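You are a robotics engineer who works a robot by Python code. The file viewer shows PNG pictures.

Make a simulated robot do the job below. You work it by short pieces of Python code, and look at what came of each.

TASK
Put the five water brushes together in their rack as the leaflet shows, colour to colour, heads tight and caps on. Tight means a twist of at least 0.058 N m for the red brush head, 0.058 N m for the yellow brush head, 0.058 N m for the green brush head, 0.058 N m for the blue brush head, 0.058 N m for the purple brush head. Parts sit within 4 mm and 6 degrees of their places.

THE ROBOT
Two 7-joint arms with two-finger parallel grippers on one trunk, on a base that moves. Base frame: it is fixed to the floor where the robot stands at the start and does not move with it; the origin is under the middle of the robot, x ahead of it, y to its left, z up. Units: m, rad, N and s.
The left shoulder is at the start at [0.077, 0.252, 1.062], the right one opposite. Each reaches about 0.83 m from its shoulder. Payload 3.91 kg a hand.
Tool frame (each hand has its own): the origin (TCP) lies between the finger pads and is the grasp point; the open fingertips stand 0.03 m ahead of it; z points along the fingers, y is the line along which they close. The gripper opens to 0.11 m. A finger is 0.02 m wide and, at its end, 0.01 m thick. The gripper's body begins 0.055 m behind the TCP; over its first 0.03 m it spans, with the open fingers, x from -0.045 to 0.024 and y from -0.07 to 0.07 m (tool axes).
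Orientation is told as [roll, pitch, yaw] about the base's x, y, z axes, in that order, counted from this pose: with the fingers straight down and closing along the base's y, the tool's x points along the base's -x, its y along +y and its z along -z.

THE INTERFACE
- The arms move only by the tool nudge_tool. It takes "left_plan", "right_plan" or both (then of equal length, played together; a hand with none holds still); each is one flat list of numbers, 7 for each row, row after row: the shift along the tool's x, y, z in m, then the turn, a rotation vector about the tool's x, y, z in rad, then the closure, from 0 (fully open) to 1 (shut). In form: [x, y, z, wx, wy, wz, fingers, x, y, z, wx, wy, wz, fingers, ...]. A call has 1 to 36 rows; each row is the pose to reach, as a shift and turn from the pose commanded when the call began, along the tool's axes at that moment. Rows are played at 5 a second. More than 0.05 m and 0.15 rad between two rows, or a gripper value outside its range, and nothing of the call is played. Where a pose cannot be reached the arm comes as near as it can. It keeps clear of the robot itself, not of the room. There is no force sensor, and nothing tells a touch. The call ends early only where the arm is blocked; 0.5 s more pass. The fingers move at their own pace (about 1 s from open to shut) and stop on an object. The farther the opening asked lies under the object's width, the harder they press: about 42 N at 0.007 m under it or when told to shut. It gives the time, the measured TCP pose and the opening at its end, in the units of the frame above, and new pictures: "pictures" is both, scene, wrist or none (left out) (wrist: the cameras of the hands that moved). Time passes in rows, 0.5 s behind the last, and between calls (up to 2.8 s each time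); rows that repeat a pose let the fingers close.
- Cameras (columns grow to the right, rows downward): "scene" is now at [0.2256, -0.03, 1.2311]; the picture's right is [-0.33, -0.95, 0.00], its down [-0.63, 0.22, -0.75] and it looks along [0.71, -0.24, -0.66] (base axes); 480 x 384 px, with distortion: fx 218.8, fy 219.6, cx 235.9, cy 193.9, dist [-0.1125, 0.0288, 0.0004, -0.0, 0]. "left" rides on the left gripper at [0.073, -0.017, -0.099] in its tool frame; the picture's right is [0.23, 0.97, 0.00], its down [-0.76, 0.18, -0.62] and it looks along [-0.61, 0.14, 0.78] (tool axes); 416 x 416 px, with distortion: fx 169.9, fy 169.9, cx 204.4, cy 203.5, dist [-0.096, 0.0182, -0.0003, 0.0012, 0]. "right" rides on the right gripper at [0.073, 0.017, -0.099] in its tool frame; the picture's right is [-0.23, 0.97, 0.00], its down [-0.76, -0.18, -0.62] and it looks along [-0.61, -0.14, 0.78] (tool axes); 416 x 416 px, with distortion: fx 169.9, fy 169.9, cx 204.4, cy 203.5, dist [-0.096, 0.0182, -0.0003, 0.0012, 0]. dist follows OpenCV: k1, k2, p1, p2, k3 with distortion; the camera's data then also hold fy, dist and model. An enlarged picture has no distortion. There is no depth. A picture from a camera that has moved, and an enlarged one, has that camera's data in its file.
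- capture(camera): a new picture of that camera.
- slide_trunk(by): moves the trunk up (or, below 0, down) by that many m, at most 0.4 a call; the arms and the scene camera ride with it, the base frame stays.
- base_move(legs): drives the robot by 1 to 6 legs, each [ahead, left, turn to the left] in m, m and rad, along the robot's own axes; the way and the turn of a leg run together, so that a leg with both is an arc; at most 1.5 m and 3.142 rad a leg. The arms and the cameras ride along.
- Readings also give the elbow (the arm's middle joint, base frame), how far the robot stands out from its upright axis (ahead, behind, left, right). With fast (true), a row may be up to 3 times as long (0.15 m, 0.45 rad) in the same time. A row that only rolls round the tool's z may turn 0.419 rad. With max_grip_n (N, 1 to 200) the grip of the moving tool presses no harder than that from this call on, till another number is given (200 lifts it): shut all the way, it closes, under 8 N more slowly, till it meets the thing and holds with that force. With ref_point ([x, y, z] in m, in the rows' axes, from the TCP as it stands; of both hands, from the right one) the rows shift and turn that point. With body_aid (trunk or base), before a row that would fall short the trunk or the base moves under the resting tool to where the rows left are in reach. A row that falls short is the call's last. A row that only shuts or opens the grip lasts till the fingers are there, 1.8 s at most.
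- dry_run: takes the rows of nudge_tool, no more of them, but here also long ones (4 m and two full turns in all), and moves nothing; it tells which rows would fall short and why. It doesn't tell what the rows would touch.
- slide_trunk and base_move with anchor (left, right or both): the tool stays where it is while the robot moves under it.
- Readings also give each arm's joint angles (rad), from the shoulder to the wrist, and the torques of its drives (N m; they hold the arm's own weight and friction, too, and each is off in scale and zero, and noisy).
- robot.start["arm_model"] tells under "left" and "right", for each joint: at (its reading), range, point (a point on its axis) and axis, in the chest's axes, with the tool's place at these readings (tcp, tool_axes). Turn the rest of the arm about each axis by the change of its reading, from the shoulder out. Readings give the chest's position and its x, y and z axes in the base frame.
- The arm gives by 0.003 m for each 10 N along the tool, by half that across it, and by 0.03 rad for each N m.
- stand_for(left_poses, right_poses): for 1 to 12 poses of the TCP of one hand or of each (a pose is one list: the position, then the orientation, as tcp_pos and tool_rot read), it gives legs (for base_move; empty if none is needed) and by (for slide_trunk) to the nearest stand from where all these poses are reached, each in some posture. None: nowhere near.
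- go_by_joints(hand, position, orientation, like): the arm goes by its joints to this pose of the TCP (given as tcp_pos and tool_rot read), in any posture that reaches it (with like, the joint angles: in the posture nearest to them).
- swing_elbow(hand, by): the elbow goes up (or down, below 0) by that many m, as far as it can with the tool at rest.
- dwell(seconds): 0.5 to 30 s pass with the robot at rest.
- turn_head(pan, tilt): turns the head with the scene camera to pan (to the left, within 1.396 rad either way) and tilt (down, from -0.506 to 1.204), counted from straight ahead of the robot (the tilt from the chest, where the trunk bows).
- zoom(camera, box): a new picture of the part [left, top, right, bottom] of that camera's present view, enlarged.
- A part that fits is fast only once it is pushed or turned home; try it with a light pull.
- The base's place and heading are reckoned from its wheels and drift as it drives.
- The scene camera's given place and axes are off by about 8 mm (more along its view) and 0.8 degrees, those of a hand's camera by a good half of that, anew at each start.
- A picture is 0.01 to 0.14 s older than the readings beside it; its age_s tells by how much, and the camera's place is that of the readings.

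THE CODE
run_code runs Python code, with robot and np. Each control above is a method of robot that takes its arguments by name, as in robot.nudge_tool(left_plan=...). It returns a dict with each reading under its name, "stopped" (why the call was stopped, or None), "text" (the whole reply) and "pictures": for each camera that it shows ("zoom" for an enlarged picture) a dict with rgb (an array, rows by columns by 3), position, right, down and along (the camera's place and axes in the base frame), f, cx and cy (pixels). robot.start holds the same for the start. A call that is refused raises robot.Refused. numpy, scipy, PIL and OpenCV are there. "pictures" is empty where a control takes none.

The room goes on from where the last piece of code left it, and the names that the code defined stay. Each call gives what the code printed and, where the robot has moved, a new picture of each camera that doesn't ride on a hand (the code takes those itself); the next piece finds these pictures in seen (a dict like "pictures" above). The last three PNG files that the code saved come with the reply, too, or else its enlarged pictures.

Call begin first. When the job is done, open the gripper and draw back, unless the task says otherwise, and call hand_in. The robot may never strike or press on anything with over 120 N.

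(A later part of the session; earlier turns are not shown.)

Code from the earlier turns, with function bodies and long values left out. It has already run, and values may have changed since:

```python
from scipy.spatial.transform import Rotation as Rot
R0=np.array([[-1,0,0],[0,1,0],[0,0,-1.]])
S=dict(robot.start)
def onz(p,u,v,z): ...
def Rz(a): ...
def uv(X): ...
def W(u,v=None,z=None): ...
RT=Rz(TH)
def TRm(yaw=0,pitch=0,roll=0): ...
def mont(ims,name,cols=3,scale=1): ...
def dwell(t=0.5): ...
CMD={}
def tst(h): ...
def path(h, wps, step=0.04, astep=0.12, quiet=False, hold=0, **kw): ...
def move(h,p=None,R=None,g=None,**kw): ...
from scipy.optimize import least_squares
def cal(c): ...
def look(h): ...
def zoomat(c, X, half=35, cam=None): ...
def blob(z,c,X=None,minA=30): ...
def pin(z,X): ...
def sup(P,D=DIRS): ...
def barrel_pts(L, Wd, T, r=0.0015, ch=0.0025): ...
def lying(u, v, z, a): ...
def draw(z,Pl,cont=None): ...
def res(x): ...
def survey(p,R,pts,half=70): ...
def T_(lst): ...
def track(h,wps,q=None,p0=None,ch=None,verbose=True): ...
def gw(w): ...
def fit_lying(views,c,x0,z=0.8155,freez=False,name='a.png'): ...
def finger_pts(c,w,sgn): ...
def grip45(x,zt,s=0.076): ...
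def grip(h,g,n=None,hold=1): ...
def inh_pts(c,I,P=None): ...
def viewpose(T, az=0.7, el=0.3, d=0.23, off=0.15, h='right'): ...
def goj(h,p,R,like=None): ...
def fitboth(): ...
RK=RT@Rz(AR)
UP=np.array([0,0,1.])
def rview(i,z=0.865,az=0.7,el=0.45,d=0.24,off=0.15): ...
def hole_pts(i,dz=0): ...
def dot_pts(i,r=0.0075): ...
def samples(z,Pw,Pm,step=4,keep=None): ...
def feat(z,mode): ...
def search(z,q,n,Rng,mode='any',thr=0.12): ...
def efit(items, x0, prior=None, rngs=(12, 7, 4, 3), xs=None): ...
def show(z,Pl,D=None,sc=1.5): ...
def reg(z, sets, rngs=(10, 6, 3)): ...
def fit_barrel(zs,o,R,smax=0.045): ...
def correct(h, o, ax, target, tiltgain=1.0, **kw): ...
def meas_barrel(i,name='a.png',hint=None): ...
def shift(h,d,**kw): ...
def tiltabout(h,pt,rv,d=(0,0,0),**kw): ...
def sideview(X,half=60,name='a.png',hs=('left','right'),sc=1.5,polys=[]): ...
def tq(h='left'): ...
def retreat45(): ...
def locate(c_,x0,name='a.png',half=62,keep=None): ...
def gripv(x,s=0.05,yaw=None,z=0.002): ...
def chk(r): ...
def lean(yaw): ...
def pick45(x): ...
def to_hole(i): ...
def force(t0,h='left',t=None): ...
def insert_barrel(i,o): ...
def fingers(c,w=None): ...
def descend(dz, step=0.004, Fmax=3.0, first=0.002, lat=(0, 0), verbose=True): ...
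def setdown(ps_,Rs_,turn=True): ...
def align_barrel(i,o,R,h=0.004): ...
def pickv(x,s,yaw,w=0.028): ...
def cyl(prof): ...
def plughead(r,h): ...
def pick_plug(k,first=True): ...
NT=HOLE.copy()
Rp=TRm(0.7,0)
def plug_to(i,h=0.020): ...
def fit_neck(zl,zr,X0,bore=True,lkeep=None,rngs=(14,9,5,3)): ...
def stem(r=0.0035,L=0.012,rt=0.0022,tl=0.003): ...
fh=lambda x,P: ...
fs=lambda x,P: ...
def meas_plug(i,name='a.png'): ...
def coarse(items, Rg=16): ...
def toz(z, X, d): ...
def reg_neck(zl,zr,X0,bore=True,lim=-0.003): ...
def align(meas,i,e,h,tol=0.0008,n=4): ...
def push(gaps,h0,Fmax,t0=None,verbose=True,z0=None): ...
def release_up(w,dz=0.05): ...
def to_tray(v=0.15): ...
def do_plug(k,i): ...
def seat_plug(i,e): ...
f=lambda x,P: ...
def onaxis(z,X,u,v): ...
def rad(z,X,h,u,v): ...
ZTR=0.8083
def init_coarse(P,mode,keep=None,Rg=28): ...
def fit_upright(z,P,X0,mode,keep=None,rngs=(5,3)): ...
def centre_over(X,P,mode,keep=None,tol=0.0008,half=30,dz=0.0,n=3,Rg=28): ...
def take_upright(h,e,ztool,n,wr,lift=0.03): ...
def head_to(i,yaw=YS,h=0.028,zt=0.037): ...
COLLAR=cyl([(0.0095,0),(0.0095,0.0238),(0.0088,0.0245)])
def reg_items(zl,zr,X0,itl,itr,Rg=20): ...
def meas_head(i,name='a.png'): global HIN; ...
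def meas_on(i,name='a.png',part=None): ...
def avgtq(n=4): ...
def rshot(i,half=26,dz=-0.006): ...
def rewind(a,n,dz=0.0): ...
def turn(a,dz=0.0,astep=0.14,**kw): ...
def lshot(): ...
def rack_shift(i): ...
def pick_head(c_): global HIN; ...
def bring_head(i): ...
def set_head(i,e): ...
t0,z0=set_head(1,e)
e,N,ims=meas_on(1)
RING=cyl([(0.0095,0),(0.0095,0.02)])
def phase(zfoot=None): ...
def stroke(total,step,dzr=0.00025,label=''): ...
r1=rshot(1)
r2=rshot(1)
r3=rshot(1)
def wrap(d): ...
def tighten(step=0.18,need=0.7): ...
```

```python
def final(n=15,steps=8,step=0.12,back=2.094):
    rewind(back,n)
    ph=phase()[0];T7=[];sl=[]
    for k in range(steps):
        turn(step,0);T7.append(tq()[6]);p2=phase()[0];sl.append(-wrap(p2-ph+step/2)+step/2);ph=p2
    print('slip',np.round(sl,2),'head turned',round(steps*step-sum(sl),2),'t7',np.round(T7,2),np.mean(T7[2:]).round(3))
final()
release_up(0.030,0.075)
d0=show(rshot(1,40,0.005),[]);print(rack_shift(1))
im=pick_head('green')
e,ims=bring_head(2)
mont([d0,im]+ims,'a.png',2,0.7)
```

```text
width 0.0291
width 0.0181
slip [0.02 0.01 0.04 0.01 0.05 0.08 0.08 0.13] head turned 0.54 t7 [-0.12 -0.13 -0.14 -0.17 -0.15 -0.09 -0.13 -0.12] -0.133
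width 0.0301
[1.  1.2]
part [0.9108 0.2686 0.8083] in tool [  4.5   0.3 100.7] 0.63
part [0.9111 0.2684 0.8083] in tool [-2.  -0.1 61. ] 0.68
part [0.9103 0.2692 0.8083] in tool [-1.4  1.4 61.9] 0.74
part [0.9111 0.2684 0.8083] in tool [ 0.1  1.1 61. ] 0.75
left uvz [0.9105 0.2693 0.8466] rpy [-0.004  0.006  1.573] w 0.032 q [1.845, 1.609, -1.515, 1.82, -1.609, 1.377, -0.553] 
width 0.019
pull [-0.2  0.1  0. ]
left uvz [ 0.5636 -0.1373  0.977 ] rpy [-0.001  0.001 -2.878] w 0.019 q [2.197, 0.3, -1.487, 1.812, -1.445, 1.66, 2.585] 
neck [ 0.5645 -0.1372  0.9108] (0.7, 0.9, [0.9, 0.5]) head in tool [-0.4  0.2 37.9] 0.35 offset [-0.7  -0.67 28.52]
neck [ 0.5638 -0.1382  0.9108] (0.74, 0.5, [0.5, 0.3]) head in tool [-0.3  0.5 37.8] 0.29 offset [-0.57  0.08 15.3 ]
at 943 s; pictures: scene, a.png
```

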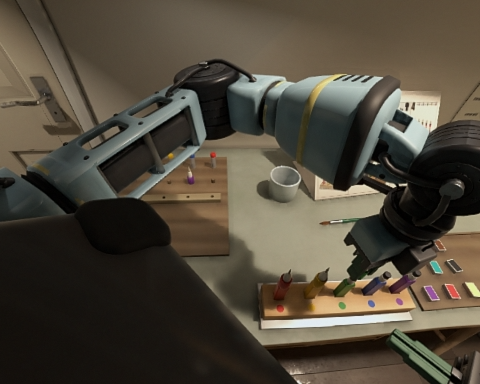

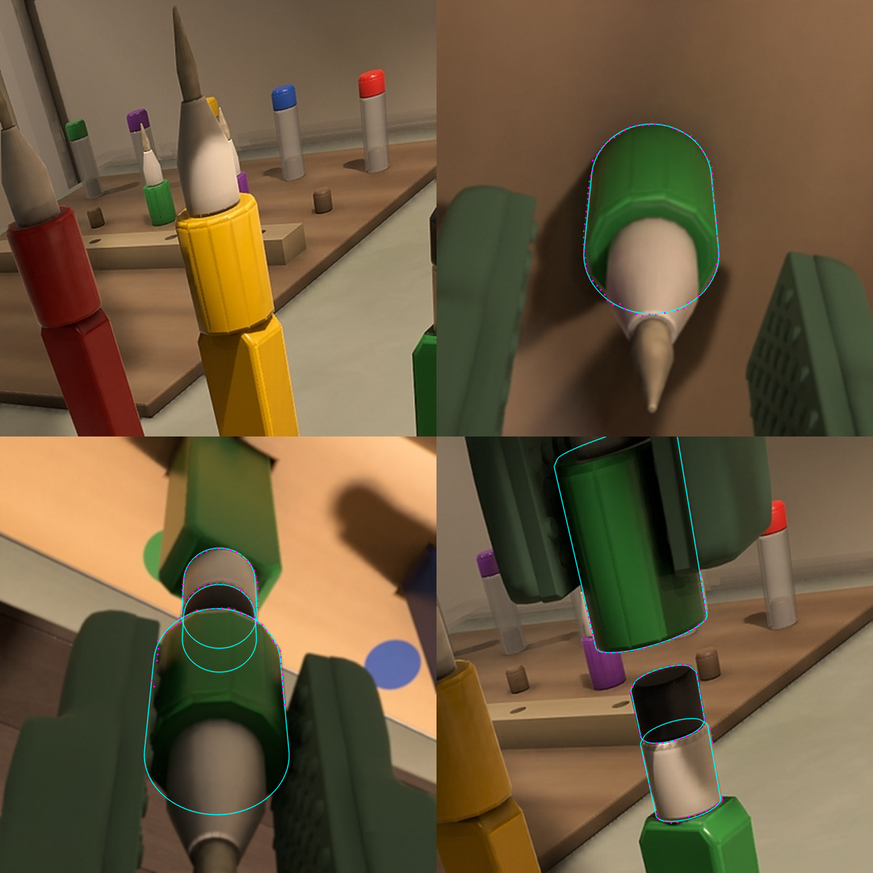

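```python
def stroke(total,step,dzr=0.00025,label=''):
    ph=phase()[0];n=int(round(total/step));log=[];tot=0
    for k in range(n):
        turn(step,-dzr*step);t=tq()[6];p2=phase()[0];d=-wrap(p2-ph);ph=p2;tot+=abs(d)
        log.append('%.2f/%.2f/%.0fN'%(d,t,force(t0)[2]))
    print(label,'q7',S['left_joint angles'][6],' '.join(log));return tot
def screw(i):
    rs=[rshot(i)['rgb']]
    a=S['left_joint angles'][6]+2.8
    stroke(a,a/6,label='stroke 1');rs.append(rshot(i)['rgb'])
    rewind(5.236,11,0.001);stroke(5.22,0.87,label='stroke 2')
    rewind(5.236,11);stroke(5.22,0.87,label='stroke 3');rs.append(rshot(i)['rgb'])
    rewind(5.4,11);ok=tighten()
    if not ok: rewind(3.14,11);ok=tighten()
    rs.append(rshot(i)['rgb']);return ok,rs
t0,z0=set_head(2,e)
ok,rs=screw(2)
if ok: final()
mont(rs,'a.png',4,0.75)
```

```text
stop -0.003 [0.6 0.2 6.8]
neck [ 0.564  -0.1378  0.9108] (0.38, 0.58, [0.9, 0.6]) head in tool [-0.9  0.7 38.2] 0.53 offset [-0.04  1.38  3.14]
stop -0.0115 [1.1 0.6 9.3]
stroke 1 q7 -2.8 0.00/-0.05/8N -0.01/-0.06/5N 0.02/0.08/6N 0.00/-0.03/6N 0.02/-0.10/6N -0.03/0.00/6N
width 0.0289
width 0.0188
stroke 2 q7 -2.784 0.02/0.08/1N -0.02/-0.10/2N 0.03/0.01/4N 0.01/0.04/2N -0.00/0.10/1N 0.03/-0.02/0N
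width 0.0291
width 0.0194
stroke 3 q7 -2.765 0.01/-0.03/-0N -0.02/0.00/1N 0.01/-0.01/1N -0.00/-0.03/0N 0.00/0.08/1N -0.01/0.01/4N
width 0.0292
width 0.0192
0.18:-0.00/-0.01 0.36:0.00/0.01 0.54:0.01/-0.04 0.72:0.01/-0.03 0.90:0.01/-0.06 1.08:-0.02/0.02 1.26:0.00/-0.03 1.44:-0.00/0.07 1.62:0.01/-0.06 1.80:-0.02/0.03 1.98:0.01/-0.02 2.16:0.01/0.01 2.34:-0.01/-0.12 2.52:0.00/-0.06 2.70:0.02/0.00 2.88:-0.04/-0.09 3.06:0.01/-0.03 3.24:0.02/0.02 3.42:0.01/0.02 3.60:0.00/-0.14 3.78:0.09/-0.09 3.96:0.08/-0.06 4.14:0.10/-0.09 4.32:0.16/-0.06 4.50:0.11/-0.10 4.68:0.11/-0.10 4.86:0.15/-0.09 5.04:0.16/-0.12 5.22:0.17/-0.03
slipping last torques [-0.06 -0.1  -0.1  -0.09 -0.12 -0.03] -0.083 q7 -2.578 F [ 1.1 -0.5  0.2]
width 0.0286
width 0.0189
slip [0.02 0.06 0.11 0.11 0.09 0.07 0.06 0.07] head turned 0.37 t7 [-0.06 -0.09 -0.11 -0.05 -0.15 -0.07 -0.18 -0.12] -0.113
at 1040 s; pictures: scene, a.png
```

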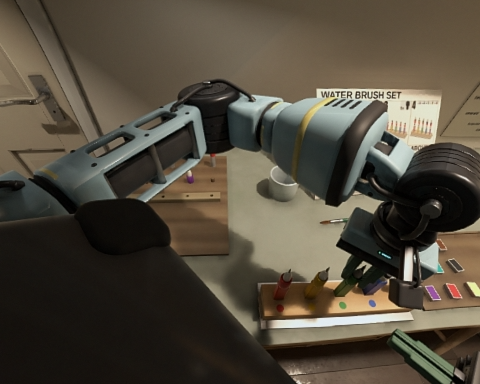

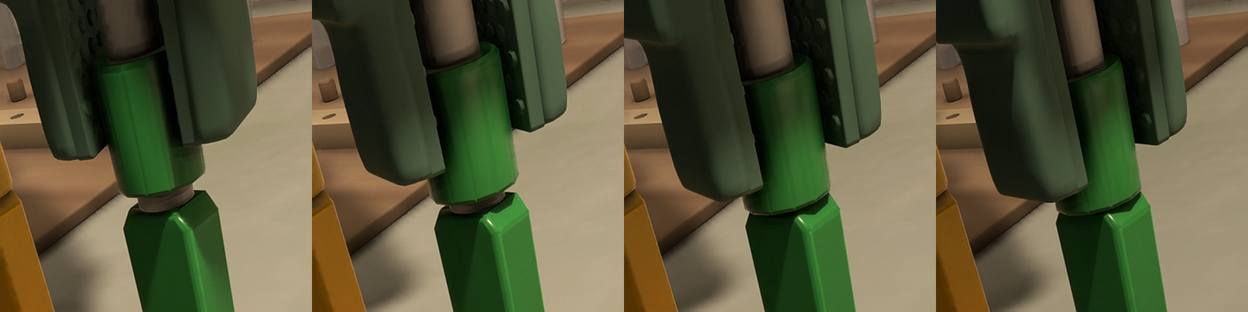

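```python
final(19,6,0.1,1.047)
release_up(0.030,0.075)
d0=show(rshot(2,40,0.005),[]);print(rack_shift(2))
im=pick_head('blue')
e,ims=bring_head(3)
mont([d0,im]+ims,'a.png',2,0.7)
```

```text
width 0.0293
width 0.0182
slip [0.08 0.03 0.04 0.02 0.01 0.03] head turned 0.39 t7 [-0.01 -0.17 -0.15 -0.11 -0.21 -0.31] -0.195
width 0.0301
[0.8 0.5]
part [0.9048 0.4054 0.8083] in tool [  3.1  -0.5 103.6] 0.71
part [0.9045 0.4057 0.8083] in tool [-0.4  0.3 64.4] 0.91
left uvz [0.9044 0.4054 0.845 ] rpy [ 0.001 -0.     1.573] w 0.032 q [2.11, 1.909, -1.723, 1.787, -1.604, 1.422, -0.888] 
width 0.0188
pull [ 0.8 -0.5 -1.7]
left uvz [ 0.5636 -0.1968  0.9788] rpy [ 0.003  0.001 -2.875] w 0.0188 q [2.293, 0.157, -1.545, 1.548, -1.395, 1.628, 2.464] 
neck [ 0.5648 -0.1988  0.9108] (0.72, 0.6, [0.7, 0.7]) head in tool [-0.3  0.4 36. ] 1.18 offset [-1.03  0.75 31.96]
neck [ 0.5653 -0.1987  0.9108] (0.74, 0.61, [0.6, 0.9]) head in tool [-0.   0.3 35.9] 0.81 offset [ 0.05  0.17 14.68]
at 1073 s; pictures: scene, a.png
```

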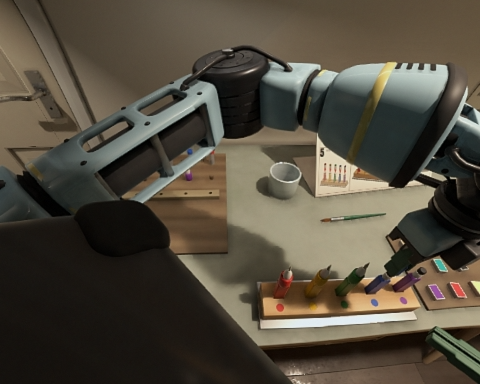

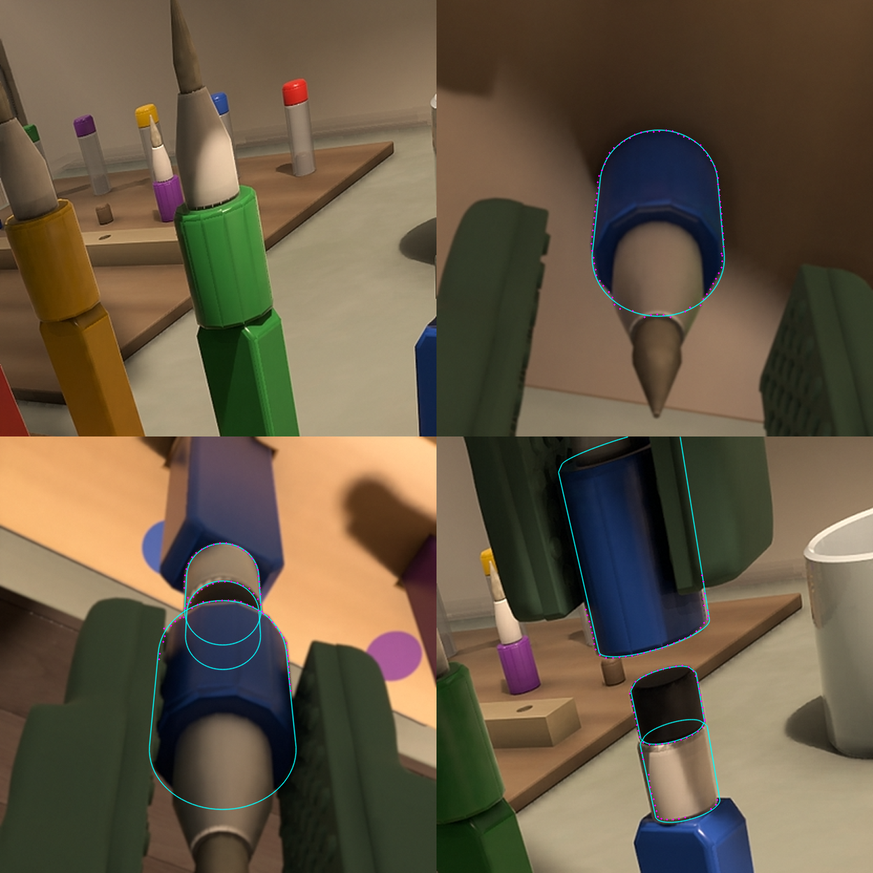

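```python
def final2(n=17,steps=12,step=0.1,back=2.094):
    rewind(back,n)
    ph=phase()[0];T7=[];sl=[]
    for k in range(steps):
        turn(step,0);T7.append(tq()[6]);p2=phase()[0];sl.append(-wrap(p2-ph+step/2)+step/2);ph=p2
        if k>=3 and np.mean(T7[-3:])<-0.15: break
    print('slip',np.round(sl,2),'head turned',round(len(sl)*step-sum(sl),2),'t7',np.round(T7,2),np.mean(T7[-5:]).round(3))
t0,z0=set_head(3,e)
ok,rs=screw(3)
if ok: final2()
mont(rs,'a.png',4,0.75)
```

```text
stop -0.0115 [0.9 1.5 5.8]
stroke 1 q7 -2.801 0.00/-0.02/4N -0.01/0.00/5N 0.01/-0.06/6N 0.04/-0.01/1N 0.00/0.07/-0N -0.01/-0.05/-0N
width 0.0289
width 0.0181
stroke 2 q7 -2.787 0.01/0.00/-2N -0.02/0.00/-0N 0.04/-0.04/-2N 0.01/0.03/-1N 0.01/0.00/-0N 0.03/0.11/-1N
width 0.0293
width 0.0188
stroke 3 q7 -2.772 0.01/-0.04/-1N -0.00/-0.01/-1N 0.00/0.04/-1N -0.01/-0.01/-1N -0.03/-0.03/-1N 0.04/0.03/-1N
width 0.029
width 0.0191
0.18:-0.00/-0.02 0.36:-0.00/0.06 0.54:0.02/-0.05 0.72:0.00/-0.02 0.90:0.00/-0.08 1.08:-0.02/0.12 1.26:0.00/0.00 1.44:-0.01/0.00 1.62:0.01/-0.01 1.80:-0.03/-0.05 1.98:0.01/-0.04 2.16:0.02/0.07 2.34:-0.01/-0.01 2.52:-0.01/-0.02 2.70:0.01/-0.03 2.88:0.00/-0.04 3.06:-0.02/-0.06 3.24:0.02/-0.08 3.42:0.00/-0.10 3.60:0.01/-0.12 3.78:0.00/-0.09 3.96:0.12/-0.11 4.14:0.10/-0.13 4.32:0.13/-0.11 4.50:0.14/-0.12 4.68:0.03/0.02 4.86:0.00/-0.09 5.04:0.01/-0.19 5.22:0.04/-0.11 5.40:0.04/-0.21
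not yet last torques [-0.12  0.02 -0.09 -0.19 -0.11 -0.21] -0.117 q7 -2.759 F [-1.  -2.  -4.9]
width 0.0288
width 0.0189
0.18:0.08/-0.10 0.36:0.18/-0.13 0.54:0.22/-0.17 0.72:0.12/-0.18 0.90:0.15/-0.15
slipping last torques [-0.1  -0.13 -0.17 -0.18 -0.15] -0.146 q7 -0.522 F [-0.9  0.  -2.2]
width 0.0291
width 0.0184
slip [0.02 0.1  0.1  0.09 0.11] head turned 0.08 t7 [-0.15 -0.08 -0.15 -0.14 -0.19] -0.142
at 1194 s; pictures: scene, a.png
```

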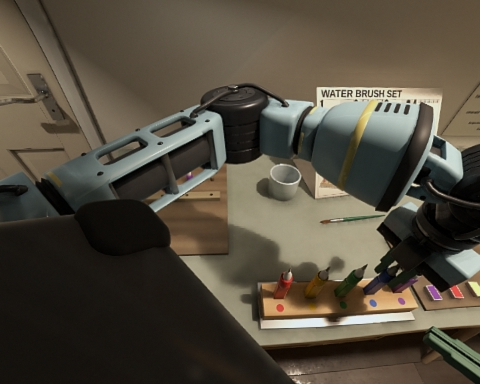

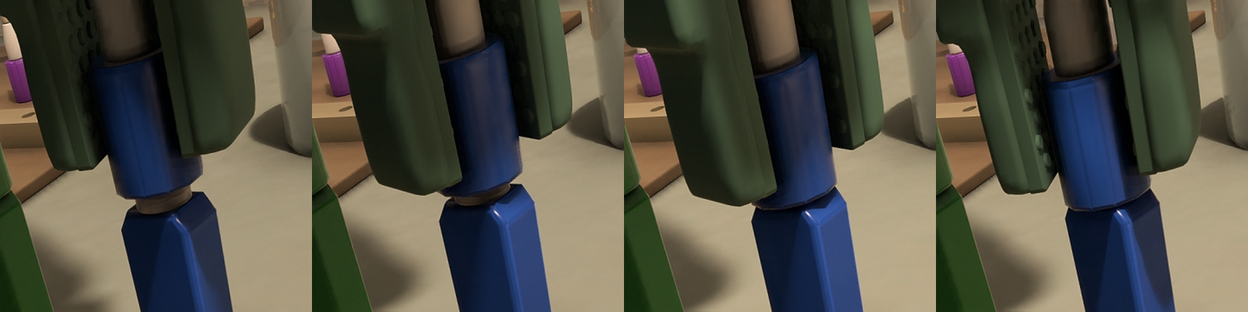

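```python
release_up(0.030,0.075)
d0=show(rshot(3,40,0.005),[]);print(rack_shift(3))
im=pick_head('purple')
YS=3.6
t,Rr=head_to(4,yaw=3.6);chk(move('left',t,Rr,step=0.008));dwell(0.5)
e,N,ims=meas_head(4,None)
e,ims=align(meas_head,4,e,0.015,tol=0.0007)
mont([d0,im]+ims,'a.png',2,0.7)
```

```text
width 0.0297
[0.9 0.5]
part [0.9134 0.201  0.8083] in tool [  2.    0.  104.3] 0.68
part [0.913  0.2006 0.8083] in tool [ 0.4 -0.6 65.7] 0.77
part [0.9134 0.2004 0.8083] in tool [-0.2  0.9 64.7] 0.84
left uvz [0.9125 0.2021 0.8453] rpy [-0.001  0.008  1.579] w 0.0316 q [1.772, 1.443, -1.388, 1.773, -1.639, 1.436, -0.431] 
width 0.0187
pull [ 0.9 -0.5 -0.6]
left uvz [ 0.5649 -0.2559  0.9809] rpy [ 0.007  0.002 -2.68 ] w 0.0187 q [2.21, -0.014, -1.51, 1.229, -1.485, 1.665, 2.512] 
neck [ 0.566  -0.2582  0.9108] (0.47, 0.72, [0.2, 0.6]) head in tool [ 0.9  0.7 36.7] 0.55 offset [ 0.03  1.76 34.  ]
neck [ 0.5673 -0.2591  0.9108] (0.47, 0.75, [-1.3, 1.1]) head in tool [ 1.5  0.4 35.7] 0.62 offset [ 0.98 -0.9  14.93]
neck [ 0.5658 -0.258   0.9108] (0.68, 0.61, [0.5, 0.5]) head in tool [ 1.4  0.5 35.8] 0.59 offset [-0.72  0.39 14.15]
neck [ 0.5656 -0.2584  0.9108] (0.64, 0.76, [0.4, 0.4]) head in tool [ 1.1  0.6 36.5] 0.61 offset [ 0.32  0.05 15.57]
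at 1225 s; pictures: scene, a.png
```

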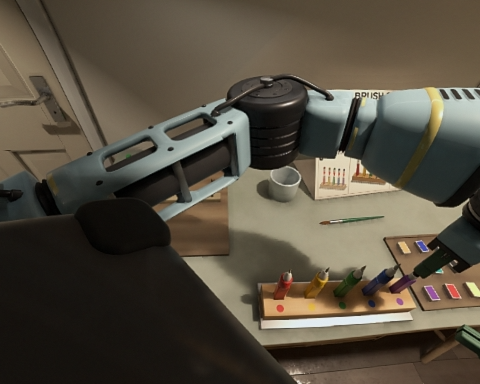

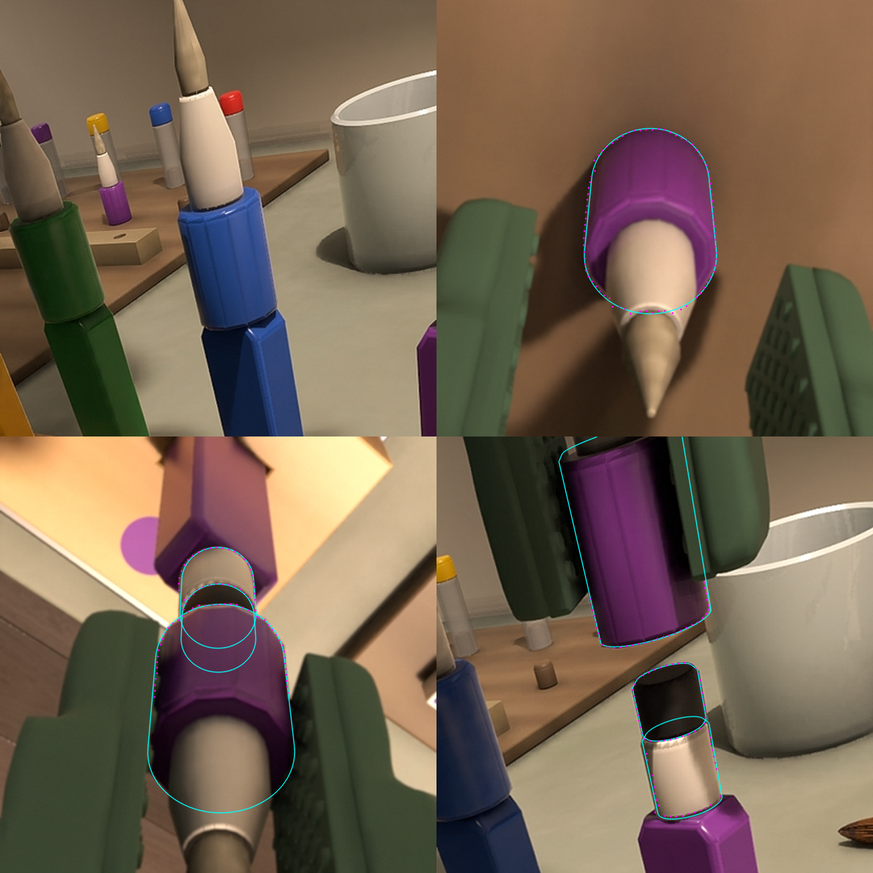

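```python
AXO=np.array([0.001,0,0])
def turn(a,dz=0.0,astep=0.14,**kw):
    p,R=CMD['left'];n=int(np.ceil(abs(a)/0.7));pv=p+R@AXO
    if astep>0.15: 
        # pure roll rows may be long; shift the pivot afterwards
        n=int(np.ceil(abs(a)/1.4))
        chk(path('left',[(p,Rz(-a*k/n)@R) for k in range(1,n+1)],astep=astep,quiet=True,**kw))
        return chk(move('left',pv+Rz(-a)@(p-pv)+UP*dz,quiet=True))
    return chk(path('left',[(pv+Rz(-a*k/n)@(p-pv)+UP*dz*k/n,Rz(-a*k/n)@R) for k in range(1,n+1)],astep=astep,quiet=True,**kw))
t0,z0=set_head(4,e)
ok,rs=screw(4)
if ok: final2()
mont(rs,'a.png',4,0.75)
```

```text
stop -0.0015 [-0.   0.7  4.2]
neck [ 0.5662 -0.2573  0.9108] (0.58, 0.53, [0.5, 1.0]) head in tool [ 0.6  0.8 36.9] 0.53 offset [ 0.58 -1.22  1.43]
stop -0.01 [0.6 1.  5.9]
stroke 1 q7 -2.803 0.01/-0.02/5N 0.00/0.00/4N 0.00/-0.04/4N 0.01/0.00/5N 0.00/-0.07/2N 0.02/-0.08/2N
width 0.0287
width 0.0182
stroke 2 q7 -2.786 0.03/-0.06/-0N -0.03/0.11/-0N 0.04/0.00/0N -0.01/-0.03/-0N -0.00/0.00/-0N 0.00/-0.02/-0N
width 0.0293
width 0.0191
stroke 3 q7 -2.772 0.01/-0.03/2N 0.01/0.00/4N -0.02/-0.01/3N 0.01/-0.02/4N -0.01/0.07/1N 0.01/-0.01/3N
width 0.0292
width 0.019
0.18:0.00/-0.01 0.36:-0.00/-0.06 0.54:-0.00/-0.05 0.72:0.02/-0.06 0.90:0.00/-0.02 1.08:0.00/-0.03 1.26:-0.01/-0.03 1.44:-0.01/-0.03 1.62:-0.00/0.00 1.80:-0.01/0.07 1.98:-0.03/0.08 2.16:0.03/-0.03 2.34:-0.01/0.00 2.52:0.01/-0.06 2.70:-0.01/-0.07 2.88:0.01/-0.05 3.06:-0.00/-0.09 3.24:0.01/-0.04 3.42:0.02/0.01 3.60:-0.00/-0.04 3.78:0.01/-0.05 3.96:0.12/-0.10 4.14:0.14/-0.11 4.32:0.18/-0.11 4.50:0.14/-0.04 4.68:0.09/-0.16 4.86:0.12/-0.12 5.04:0.15/-0.11 5.22:0.17/-0.12 5.40:0.15/0.07
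not yet last torques [-0.04 -0.16 -0.12 -0.11 -0.12  0.07] -0.08 q7 -2.765 F [ 0.7 -0.5  0.1]
width 0.0294
width 0.0182
0.18:0.01/-0.10 0.36:0.00/-0.12 0.54:0.01/-0.18 0.72:0.32/-0.16 0.90:-0.14/-0.11 1.08:0.20/-0.13 1.26:0.20/-0.08 1.44:0.15/-0.19
slipping last torques [-0.18 -0.16 -0.11 -0.13 -0.08 -0.19] -0.142 q7 -1.056 F [ 0.5 -0.4  0.1]
width 0.029
width 0.0186
slip [0.04 0.1  0.08 0.13] head turned 0.06 t7 [-0.08 -0.17 -0.13 -0.17] -0.138
at 1377 s; pictures: scene, a.png
```

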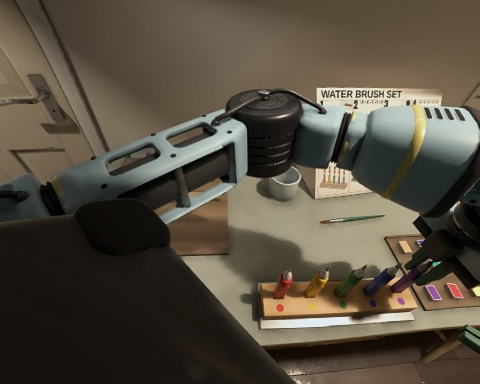

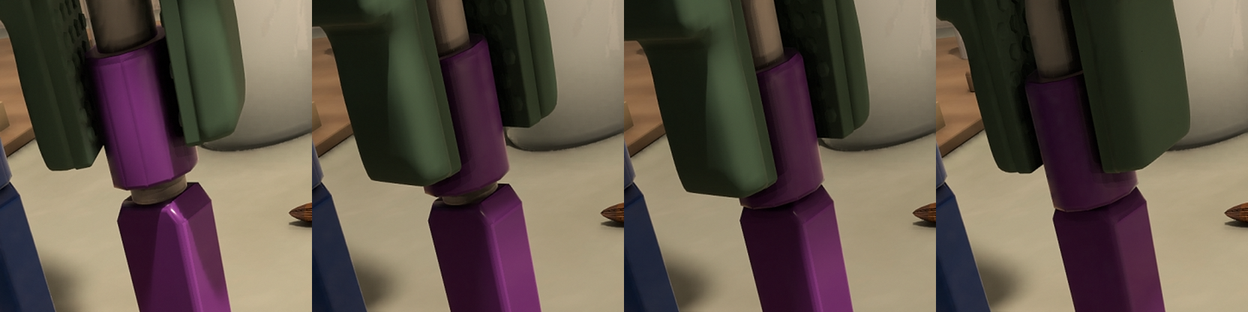

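```python
release_up(0.030,0.085);AXO=np.zeros(3)
d0=show(rshot(4,40,0.005),[]);print(rack_shift(4));tst('left')
def over_head(i,yaw=1.57):
    rview(i,z=0.915,el=0.25,d=0.22,off=0.1)
    X=NT[i]-UP*0.0128;p=CMD['left'][0].copy()
    y0=Rot.from_matrix(RT.T@CMD['left'][1]@R0.T).as_euler('xyz')[2];q7=S['left_joint angles'][6];y0=y0+2*np.pi*round((q7+0.9-y0)/(2*np.pi))
    b=X.copy();b[2]=1.02;p[2]=1.02
    chk(path('left',[(p,None),((p+b)/2,TRm((y0+yaw)/2,0)),(b,TRm(yaw,0),gw(0.032)),(X+UP*0.10,None)],quiet=True))
    X,h,e,im1=centre_over(X,COLLAR,'any',keep=lambda Q,n:Q[:,2]>-1,n=1,dz=0.012,half=34,Rg=16)
    assert np.linalg.norm(e)<0.005
    chk(path('left',[(CMD['left'][0]+e,None),(CMD['left'][0]+e-UP*0.04,None)],step=0.01,quiet=True))
    X,h,e,im2=centre_over(X,COLLAR,'any',dz=0.012,half=34,Rg=10,n=2)
    return X,h,e,im2
X,h,e,im=over_head(1)
mont([d0,im],'a.png',2,0.8)
```

```text
width 0.0305
[-0.  0.]
left uvz [ 0.5654 -0.2567  1.0202] rpy [0.002 0.002 1.717] w 0.0305 q [2.262, -0.028, -1.435, 1.187, -1.468, 1.749, 0.611] 
part [ 0.5632 -0.0774  0.898 ] in tool [  3.3  -0.9 105.3] 0.86
part [ 0.5633 -0.0773  0.898 ] in tool [-2.4  1.2 65.8] 0.91
part [ 0.5631 -0.0781  0.898 ] in tool [-1.1  1.5 65.3] 0.85
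at 1391 s; pictures: scene, a.png
```

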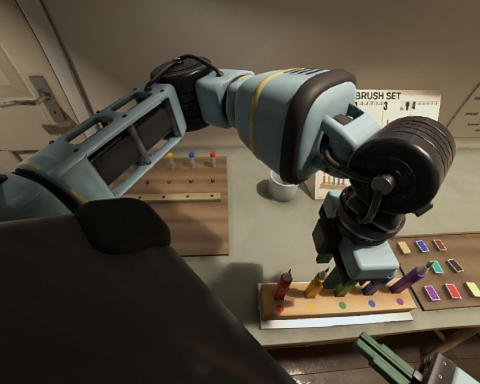

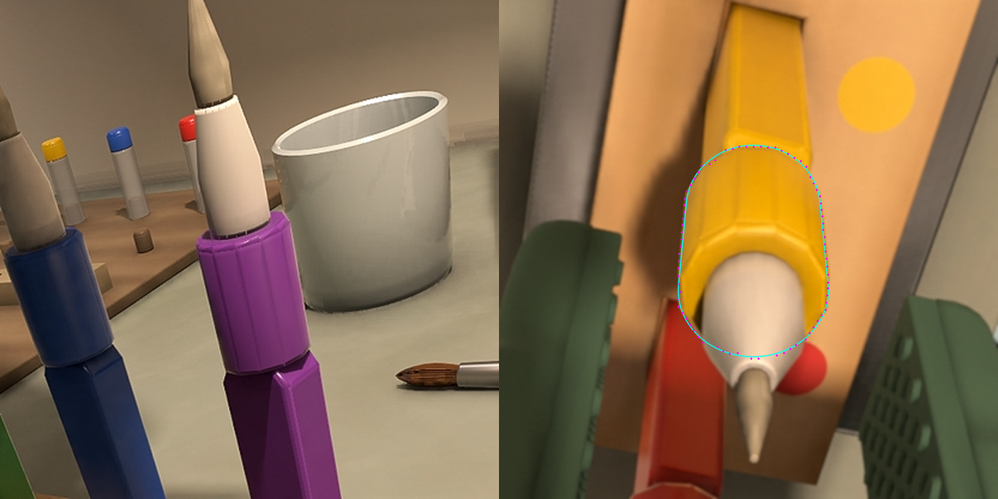

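```python
def check_tight(h,e,n=17,steps=9,step=0.1):
    chk(move('left',CMD['left'][0]+e*0.7-UP*(h-0.037),step=0.006,quiet=True))
    grip('left',1.0,n,hold=2)
    ph=phase()[0];T7=[];sl=[]
    for k in range(steps):
        turn(step,0);T7.append(tq()[6]);p2=phase()[0];sl.append(-wrap(p2-ph+step/2)+step/2);ph=p2
        if k>=3 and (np.mean(T7[-3:])<-0.16 or sum(sl[-3:])>0.26): break
    print('slip',np.round(sl,2),'head turned',round(len(sl)*step-sum(sl),2),'t7',np.round(T7,2),np.mean(T7[-5:]).round(3))
    release_up(0.030,0.085)
check_tight(h,e)
X,h,e,im=over_head(0)
assert np.linalg.norm(e)<0.0025
check_tight(h,e)
cr=look('right');mont([cr['rgb'],rshot(0,40,0.005)['rgb'],rshot(1,40,0.005)['rgb']],'a.png',3)
```

```text
width 0.0185
slip [-0.    0.02  0.06  0.09] head turned 0.23 t7 [-0.16 -0.1  -0.26 -0.19] -0.178
width 0.0295
part [ 0.5618 -0.0168  0.898 ] in tool [  0.5  -1.3 105.9] 0.8
part [ 0.562  -0.0176  0.898 ] in tool [-0.6  0.7 65.7] 0.82
width 0.0183
slip [0.03 0.02 0.03 0.09] head turned 0.23 t7 [-0.03 -0.21 -0.26 -0.21] -0.178
width 0.0305
at 1421 s; pictures: scene, a.png
```

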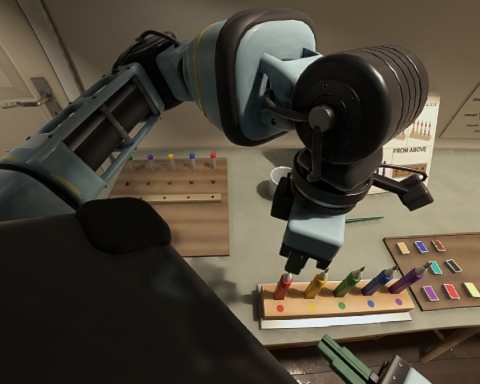

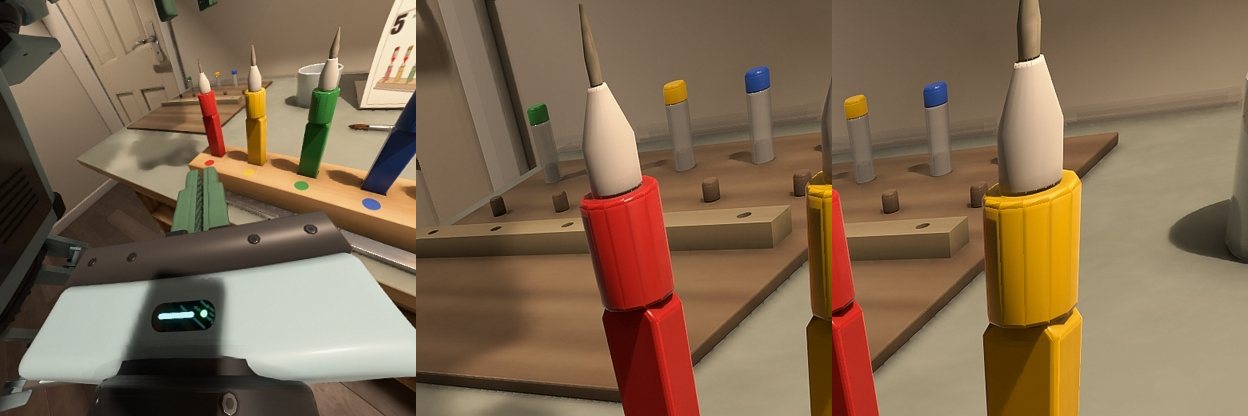

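```python
CTOP=cyl([(0.0081,0.0432),(0.0081,0.052),(0.0067,0.0535)]);CTUBE=cyl([(0.0078,0),(0.0078,0.0432)])
CP={c_:W(0.9903-0.0028*k,0.1358+0.0682*k,ZTR) for k,c_ in enumerate(['red','blue','yellow','purple','green'])}
def leave_rack(X,Rg,w):
    p=CMD['left'][0].copy();p[2]=max(p[2],1.025)
    y0=Rot.from_matrix(RT.T@CMD['left'][1]@R0.T).as_euler('xyz')[2]
    q7=S['left_joint angles'][6];y0=y0+2*np.pi*round((q7+0.9-y0)/(2*np.pi))
    chk(path('left',[(p,None),(W(0.64,uv(p)[1]*0.8,1.025),TRm(y0+(1.57-y0)/3,0)),(W(0.74,0.05,1.0),TRm(y0+(1.57-y0)*2/3,0)),(X+UP*0.14+W(-0.04,0,0),Rg,gw(w)),(X+UP*0.125,Rg),(X+UP*0.097,Rg)],quiet=True))
def pick_cap(c_):
    Rg=TRm(1.57,0);X=CP[c_];leave_rack(X,Rg,0.030)
    X,h,e,im=centre_over(X,CTOP,'any',dz=0.04,half=34,Rg=26)
    assert np.linalg.norm(e)<0.002
    take_upright(h,e,0.047,16,(0.013,0.018),0.03)
    c=look('left');z=zoomat(c,c['tp']+c['tR']@[0,0,0.02],42)
    F=c['tp']+c['tR']@[0,0.0005,0.047]
    return im,show(z,[CTOP+F,CTUBE+F])
ims=pick_cap('red')
mont(ims,'a.png',2)
```

```text
part [0.9913 0.1357 0.8083] in tool [  3.7  -3.6 103.1] 0.54
part [0.9912 0.1356 0.8083] in tool [  0.1   0.9 103.2] 0.44
left uvz [0.9925 0.1369 0.8561] rpy [-0.003  0.002  1.579] w 0.0305 q [1.897, 1.133, -1.484, 1.307, -1.627, 1.47, -0.588] 
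width 0.0163
pull [-0.1 -0.4 -0.1]
at 1434 s; pictures: scene, a.png
```

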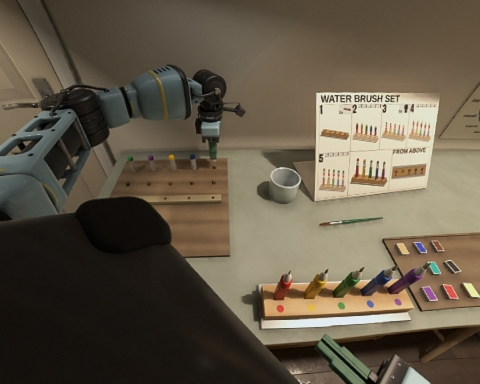

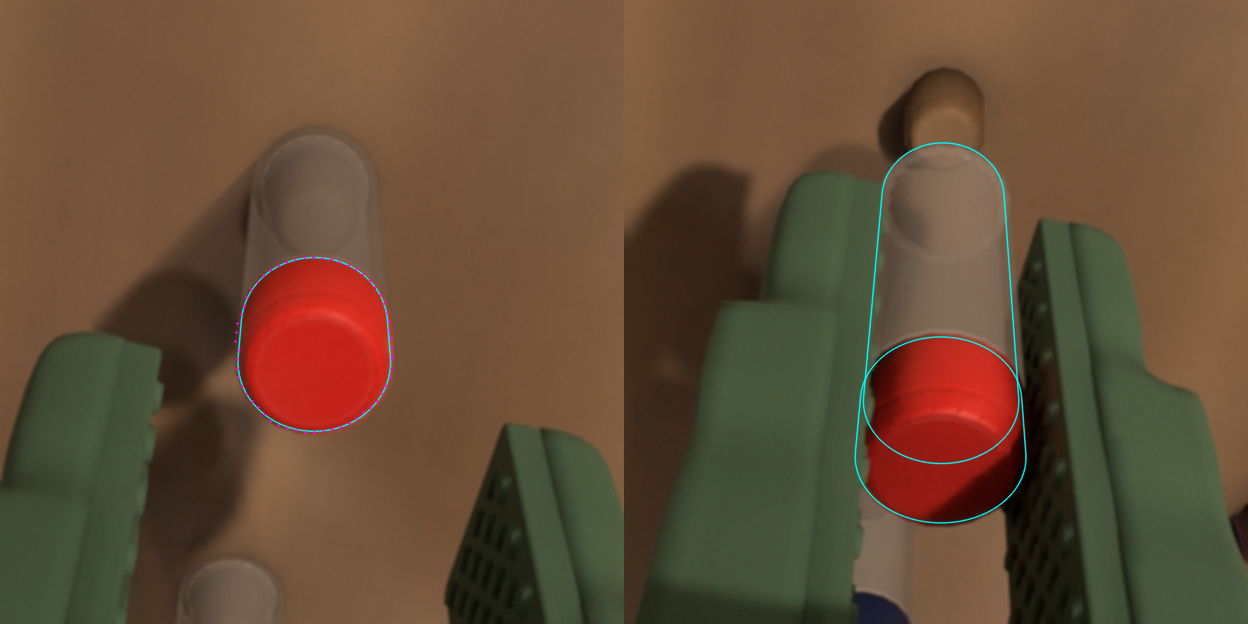

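```python
CTUBE=cyl([(0.0082,0),(0.0082,0.0432)]);CTOP=cyl([(0.0082,0.0432),(0.0082,0.052),(0.0067,0.0535)])
CT=NT+UP*(0.0245-0.0128)   # top of the collar
COLT=COLLAR-UP*0.0245
def cap_to(i,h=0.052):
    rview(i,z=0.925,el=0.22,d=0.23,off=0.1)
    p=CMD['left'][0].copy();p[2]=0.97;t=CT[i]+UP*(0.047+h)
    chk(path('left',[(p,None),(W(0.74,0.03,1.02),TRm(1.1,0)),(t+W(0.06,0,0.004),Rp),(t+UP*0.004,Rp)],quiet=True))
    chk(move('left',t,Rp,step=0.004));dwell(0.5)
CIN=np.array([0,0.0005,0.047])
def meas_cap(i,name='a.png'):
    cl=look('left');cr=look('right');F0=cl['tp']+cl['tR']@CIN;mid=(F0+CT[i])/2
    zl=zoomat(cl,mid+UP*0.02,48);zr=zoomat(cr,mid+UP*0.006,50)
    tw=zl['position']-CT[i];tw[2]=0;tw/=np.linalg.norm(tw)
    N,info,D=reg_items(zl,zr,CT[i],[(COLT,'any',lambda X,n:(X@tw>-0.005))],[(COLT,'any',None)],14)
    f=lambda x,P:P+F0+x[:3]+np.outer((P[:,2]-0.025),W(x[3],x[4],0))
    x,m,D2=efit([(zl,CTOP,f,'any',None),(zl,CTUBE,f,'bright',lambda X,n:X[:,2]<0.012),(zr,CTUBE,f,'bright',lambda X,n:X[:,2]<0.015),(zr,CTOP,f,'any',None)],np.zeros(5),rngs=(9,6,4,3),prior=lambda x:np.r_[x[:3]/0.0015,x[3:]/0.01],xs=[1e-3]*3+[0.02]*2)
    P=f(x,np.zeros((1,3)))[0];ti=cl['tR'].T@(P-cl['tp']);print('head',uv(N),info,'cap in tool',(ti*1000).round(1),'tilt',x[3:].round(3),round(m,2),'offset',(RK.T@(P-N)*1000).round(2))
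    ims=[show(z,[COLT+N,f(x,CTOP),f(x,CTUBE)],D+D2) for z in(zl,zr)]
    if name: mont(ims,name,2)
    return P-N,N,ims
cap_to(0);e,N,ims=meas_cap(0)
```

```text
left uvz [ 0.5598 -0.0165  1.0279] rpy [-0.001  0.001  0.706] w 0.0163 q [2.279, 0.56, -1.363, 2.218, -1.253, 1.714, 0.061] 
head [ 0.562  -0.0173  0.9225] (0.69, 0.71, [2.0, 2.8]) cap in tool [-0.4  0.6 45.8] tilt [-0.028 -0.025] 0.99 offset [-2.14  0.55 59.18]
at 1439 s; pictures: scene, a.png
```

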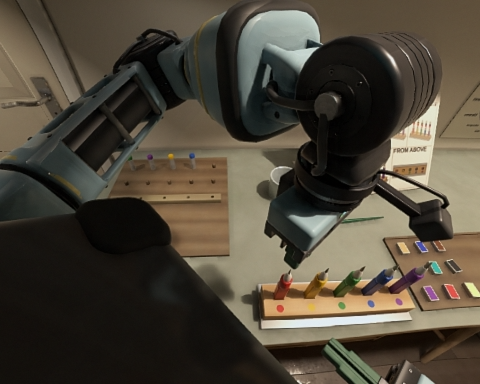

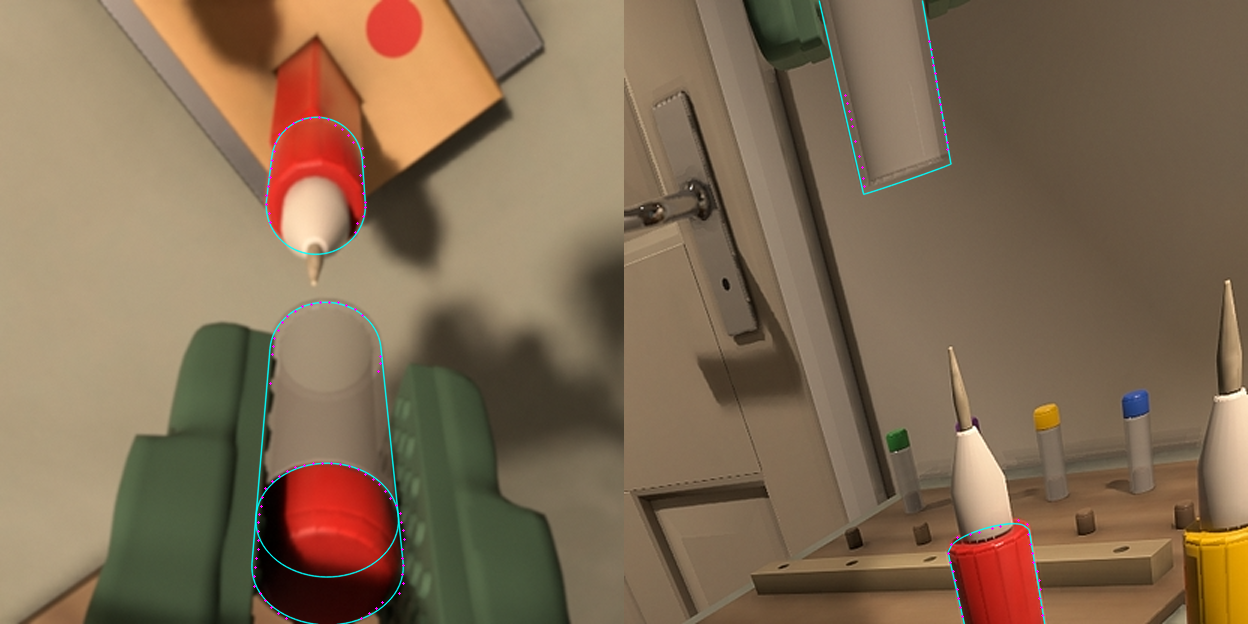

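```python
COLT=cyl([(0.0095,-0.0235),(0.0095,-0.0007),(0.0088,0)]);CT=NT+UP*(0.0235-0.0128)
chk(move('left',CMD['left'][0]-e*[1,1,0]-UP*0.010,step=0.004,quiet=True))
chk(move('left',CMD['left'][0]-UP*(e[2]-0.010-0.023),step=0.004,quiet=True));dwell(0.5)
def meas_cap(i,name='a.png',tiltw=0.006):
    cl=look('left');cr=look('right');F0=cl['tp']+cl['tR']@CIN;mid=(F0+CT[i])/2
    zl=zoomat(cl,mid+UP*0.018,44);zr=zoomat(cr,mid+UP*0.002,42)
    tw=zl['position']-CT[i];tw[2]=0;tw/=np.linalg.norm(tw)
    N,info,D=reg_items(zl,zr,CT[i],[(COLT,'any',lambda X,n:(X@tw>-0.003))],[(COLT,'any',None)],14)
    f=lambda x,P:P+F0+x[:3]+np.outer((P[:,2]-0.025),W(x[3],x[4],0))
    x,m,D2=efit([(zl,CTOP,f,'any',None),(zl,CTUBE,f,'any',lambda X,n:X[:,2]<0.008),(zr,CTUBE,f,'any',lambda X,n:X[:,2]<0.015)],np.zeros(5),rngs=(8,5,3),prior=lambda x:np.r_[x[:3]/0.001,x[3:]/tiltw],xs=[1e-3]*3+[0.02]*2)
    P=f(x,np.zeros((1,3)))[0];ti=cl['tR'].T@(P-cl['tp']);print('head',uv(N),info,'cap in tool',(ti*1000).round(1),'tilt',x[3:].round(3),round(m,2),'offset',(RK.T@(P-N)*1000).round(2))
    ims=[show(z,[COLT+N,f(x,CTOP),f(x,CTUBE)],D+D2) for z in(zl,zr)]
    if name: mont(ims,name,2)
    return P-N,N,ims
e,N,ims=meas_cap(0)
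```

```text
head [ 0.5621 -0.0178  0.9215] (0.69, 0.45, [1.3, 0.6]) cap in tool [ 0.2  0.6 46.2] tilt [-0.015 -0.001] 0.9 offset [ 0.21 -0.21 22.21]
at 1442 s; pictures: scene, a.png
```

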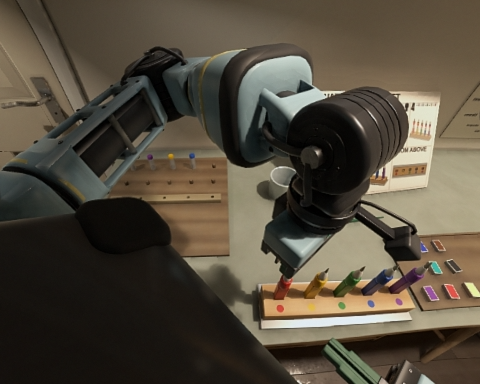

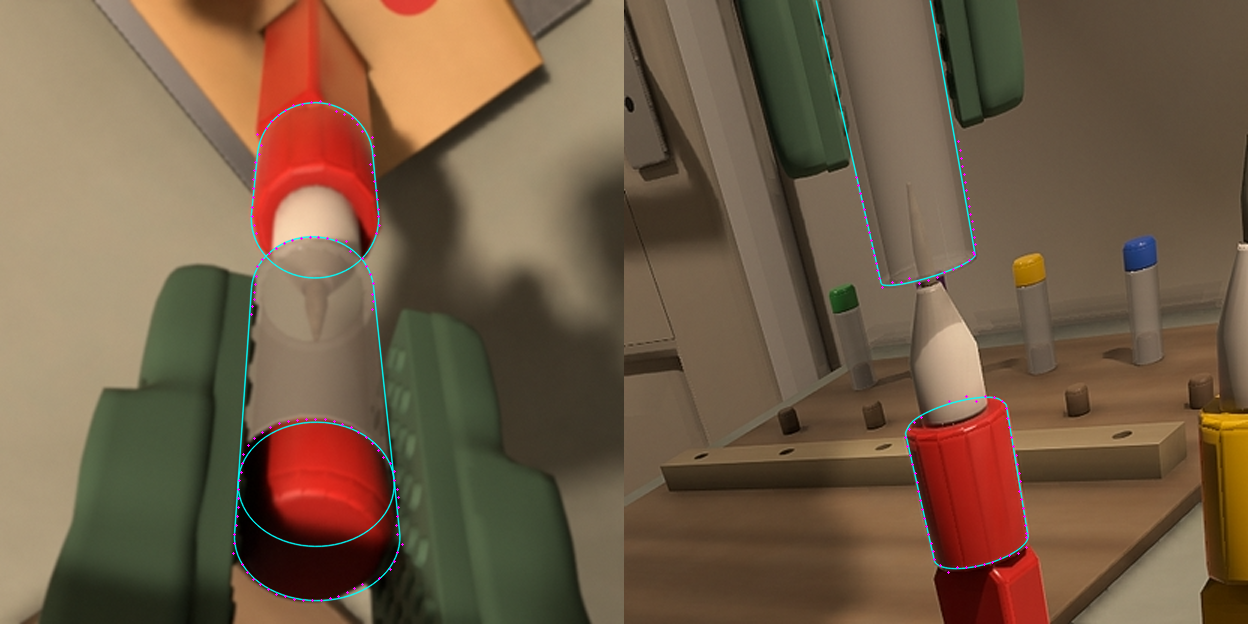

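```python
grip('left',1.0,32)
g,F,t0,z0=push([0.018,0.015,0.012,0.010,0.008,0.006,0.0045,0.003,0.0015,0.0,-0.0015,-0.003],e[2],7)
def cshot(i,half=30): return zoomat(look('right'),CT[i]+UP*0.006,half)
mont([show(cshot(0),[])],'a.png',1)
```

```text
width 0.0158
(18.0, [0.0, 0.0, 0.0], 23.6)
(15.0, [-0.1, 0.1, -0.4], 21.1)
(12.0, [0.4, 0.5, 1.3], 17.7)
(10.0, [0.1, -0.1, 0.3], 16.8)
(8.0, [0.4, 0.0, 0.2], 12.5)
(6.0, [0.1, 0.6, 0.4], 12.4)
(4.5, [-0.1, 0.1, 0.4], 11.4)
(3.0, [-0.0, 0.2, 0.1], 9.7)
(1.5, [0.2, 0.1, 0.7], 7.1)
(0.0, [0.7, 0.1, 0.0], 6.3)
(-1.5, [0.1, 0.7, 6.2], 5.8)
(-3.0, [0.6, 0.3, 8.7], 5.8)
at 1452 s; pictures: scene, a.png
```

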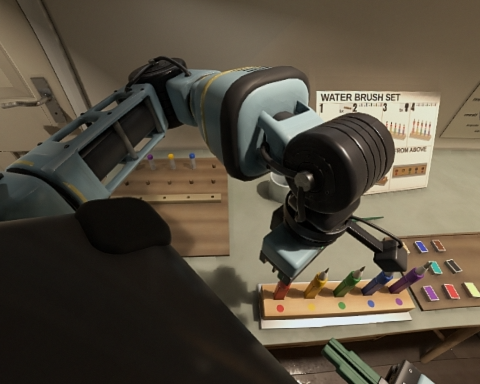

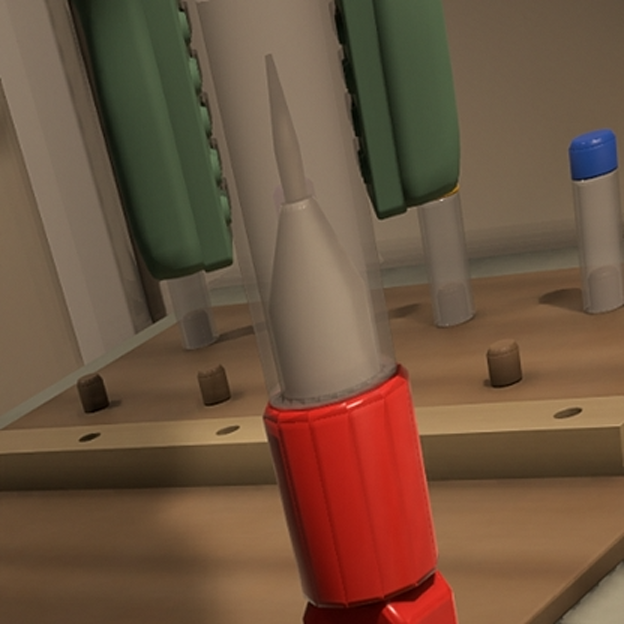

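```python
za=cshot(0,36)
push([0.001,0.004],0,99,t0,z0=z0);zb=cshot(0,36)
mont([show(za,[]),show(zb,[])],'a.png',2)
```

```text
(1.0, [-0.1, 0.3, -1.6], 6.2)
(4.0, [-0.4, -0.1, -1.0], 10.2)
at 1454 s; pictures: scene, a.png
```

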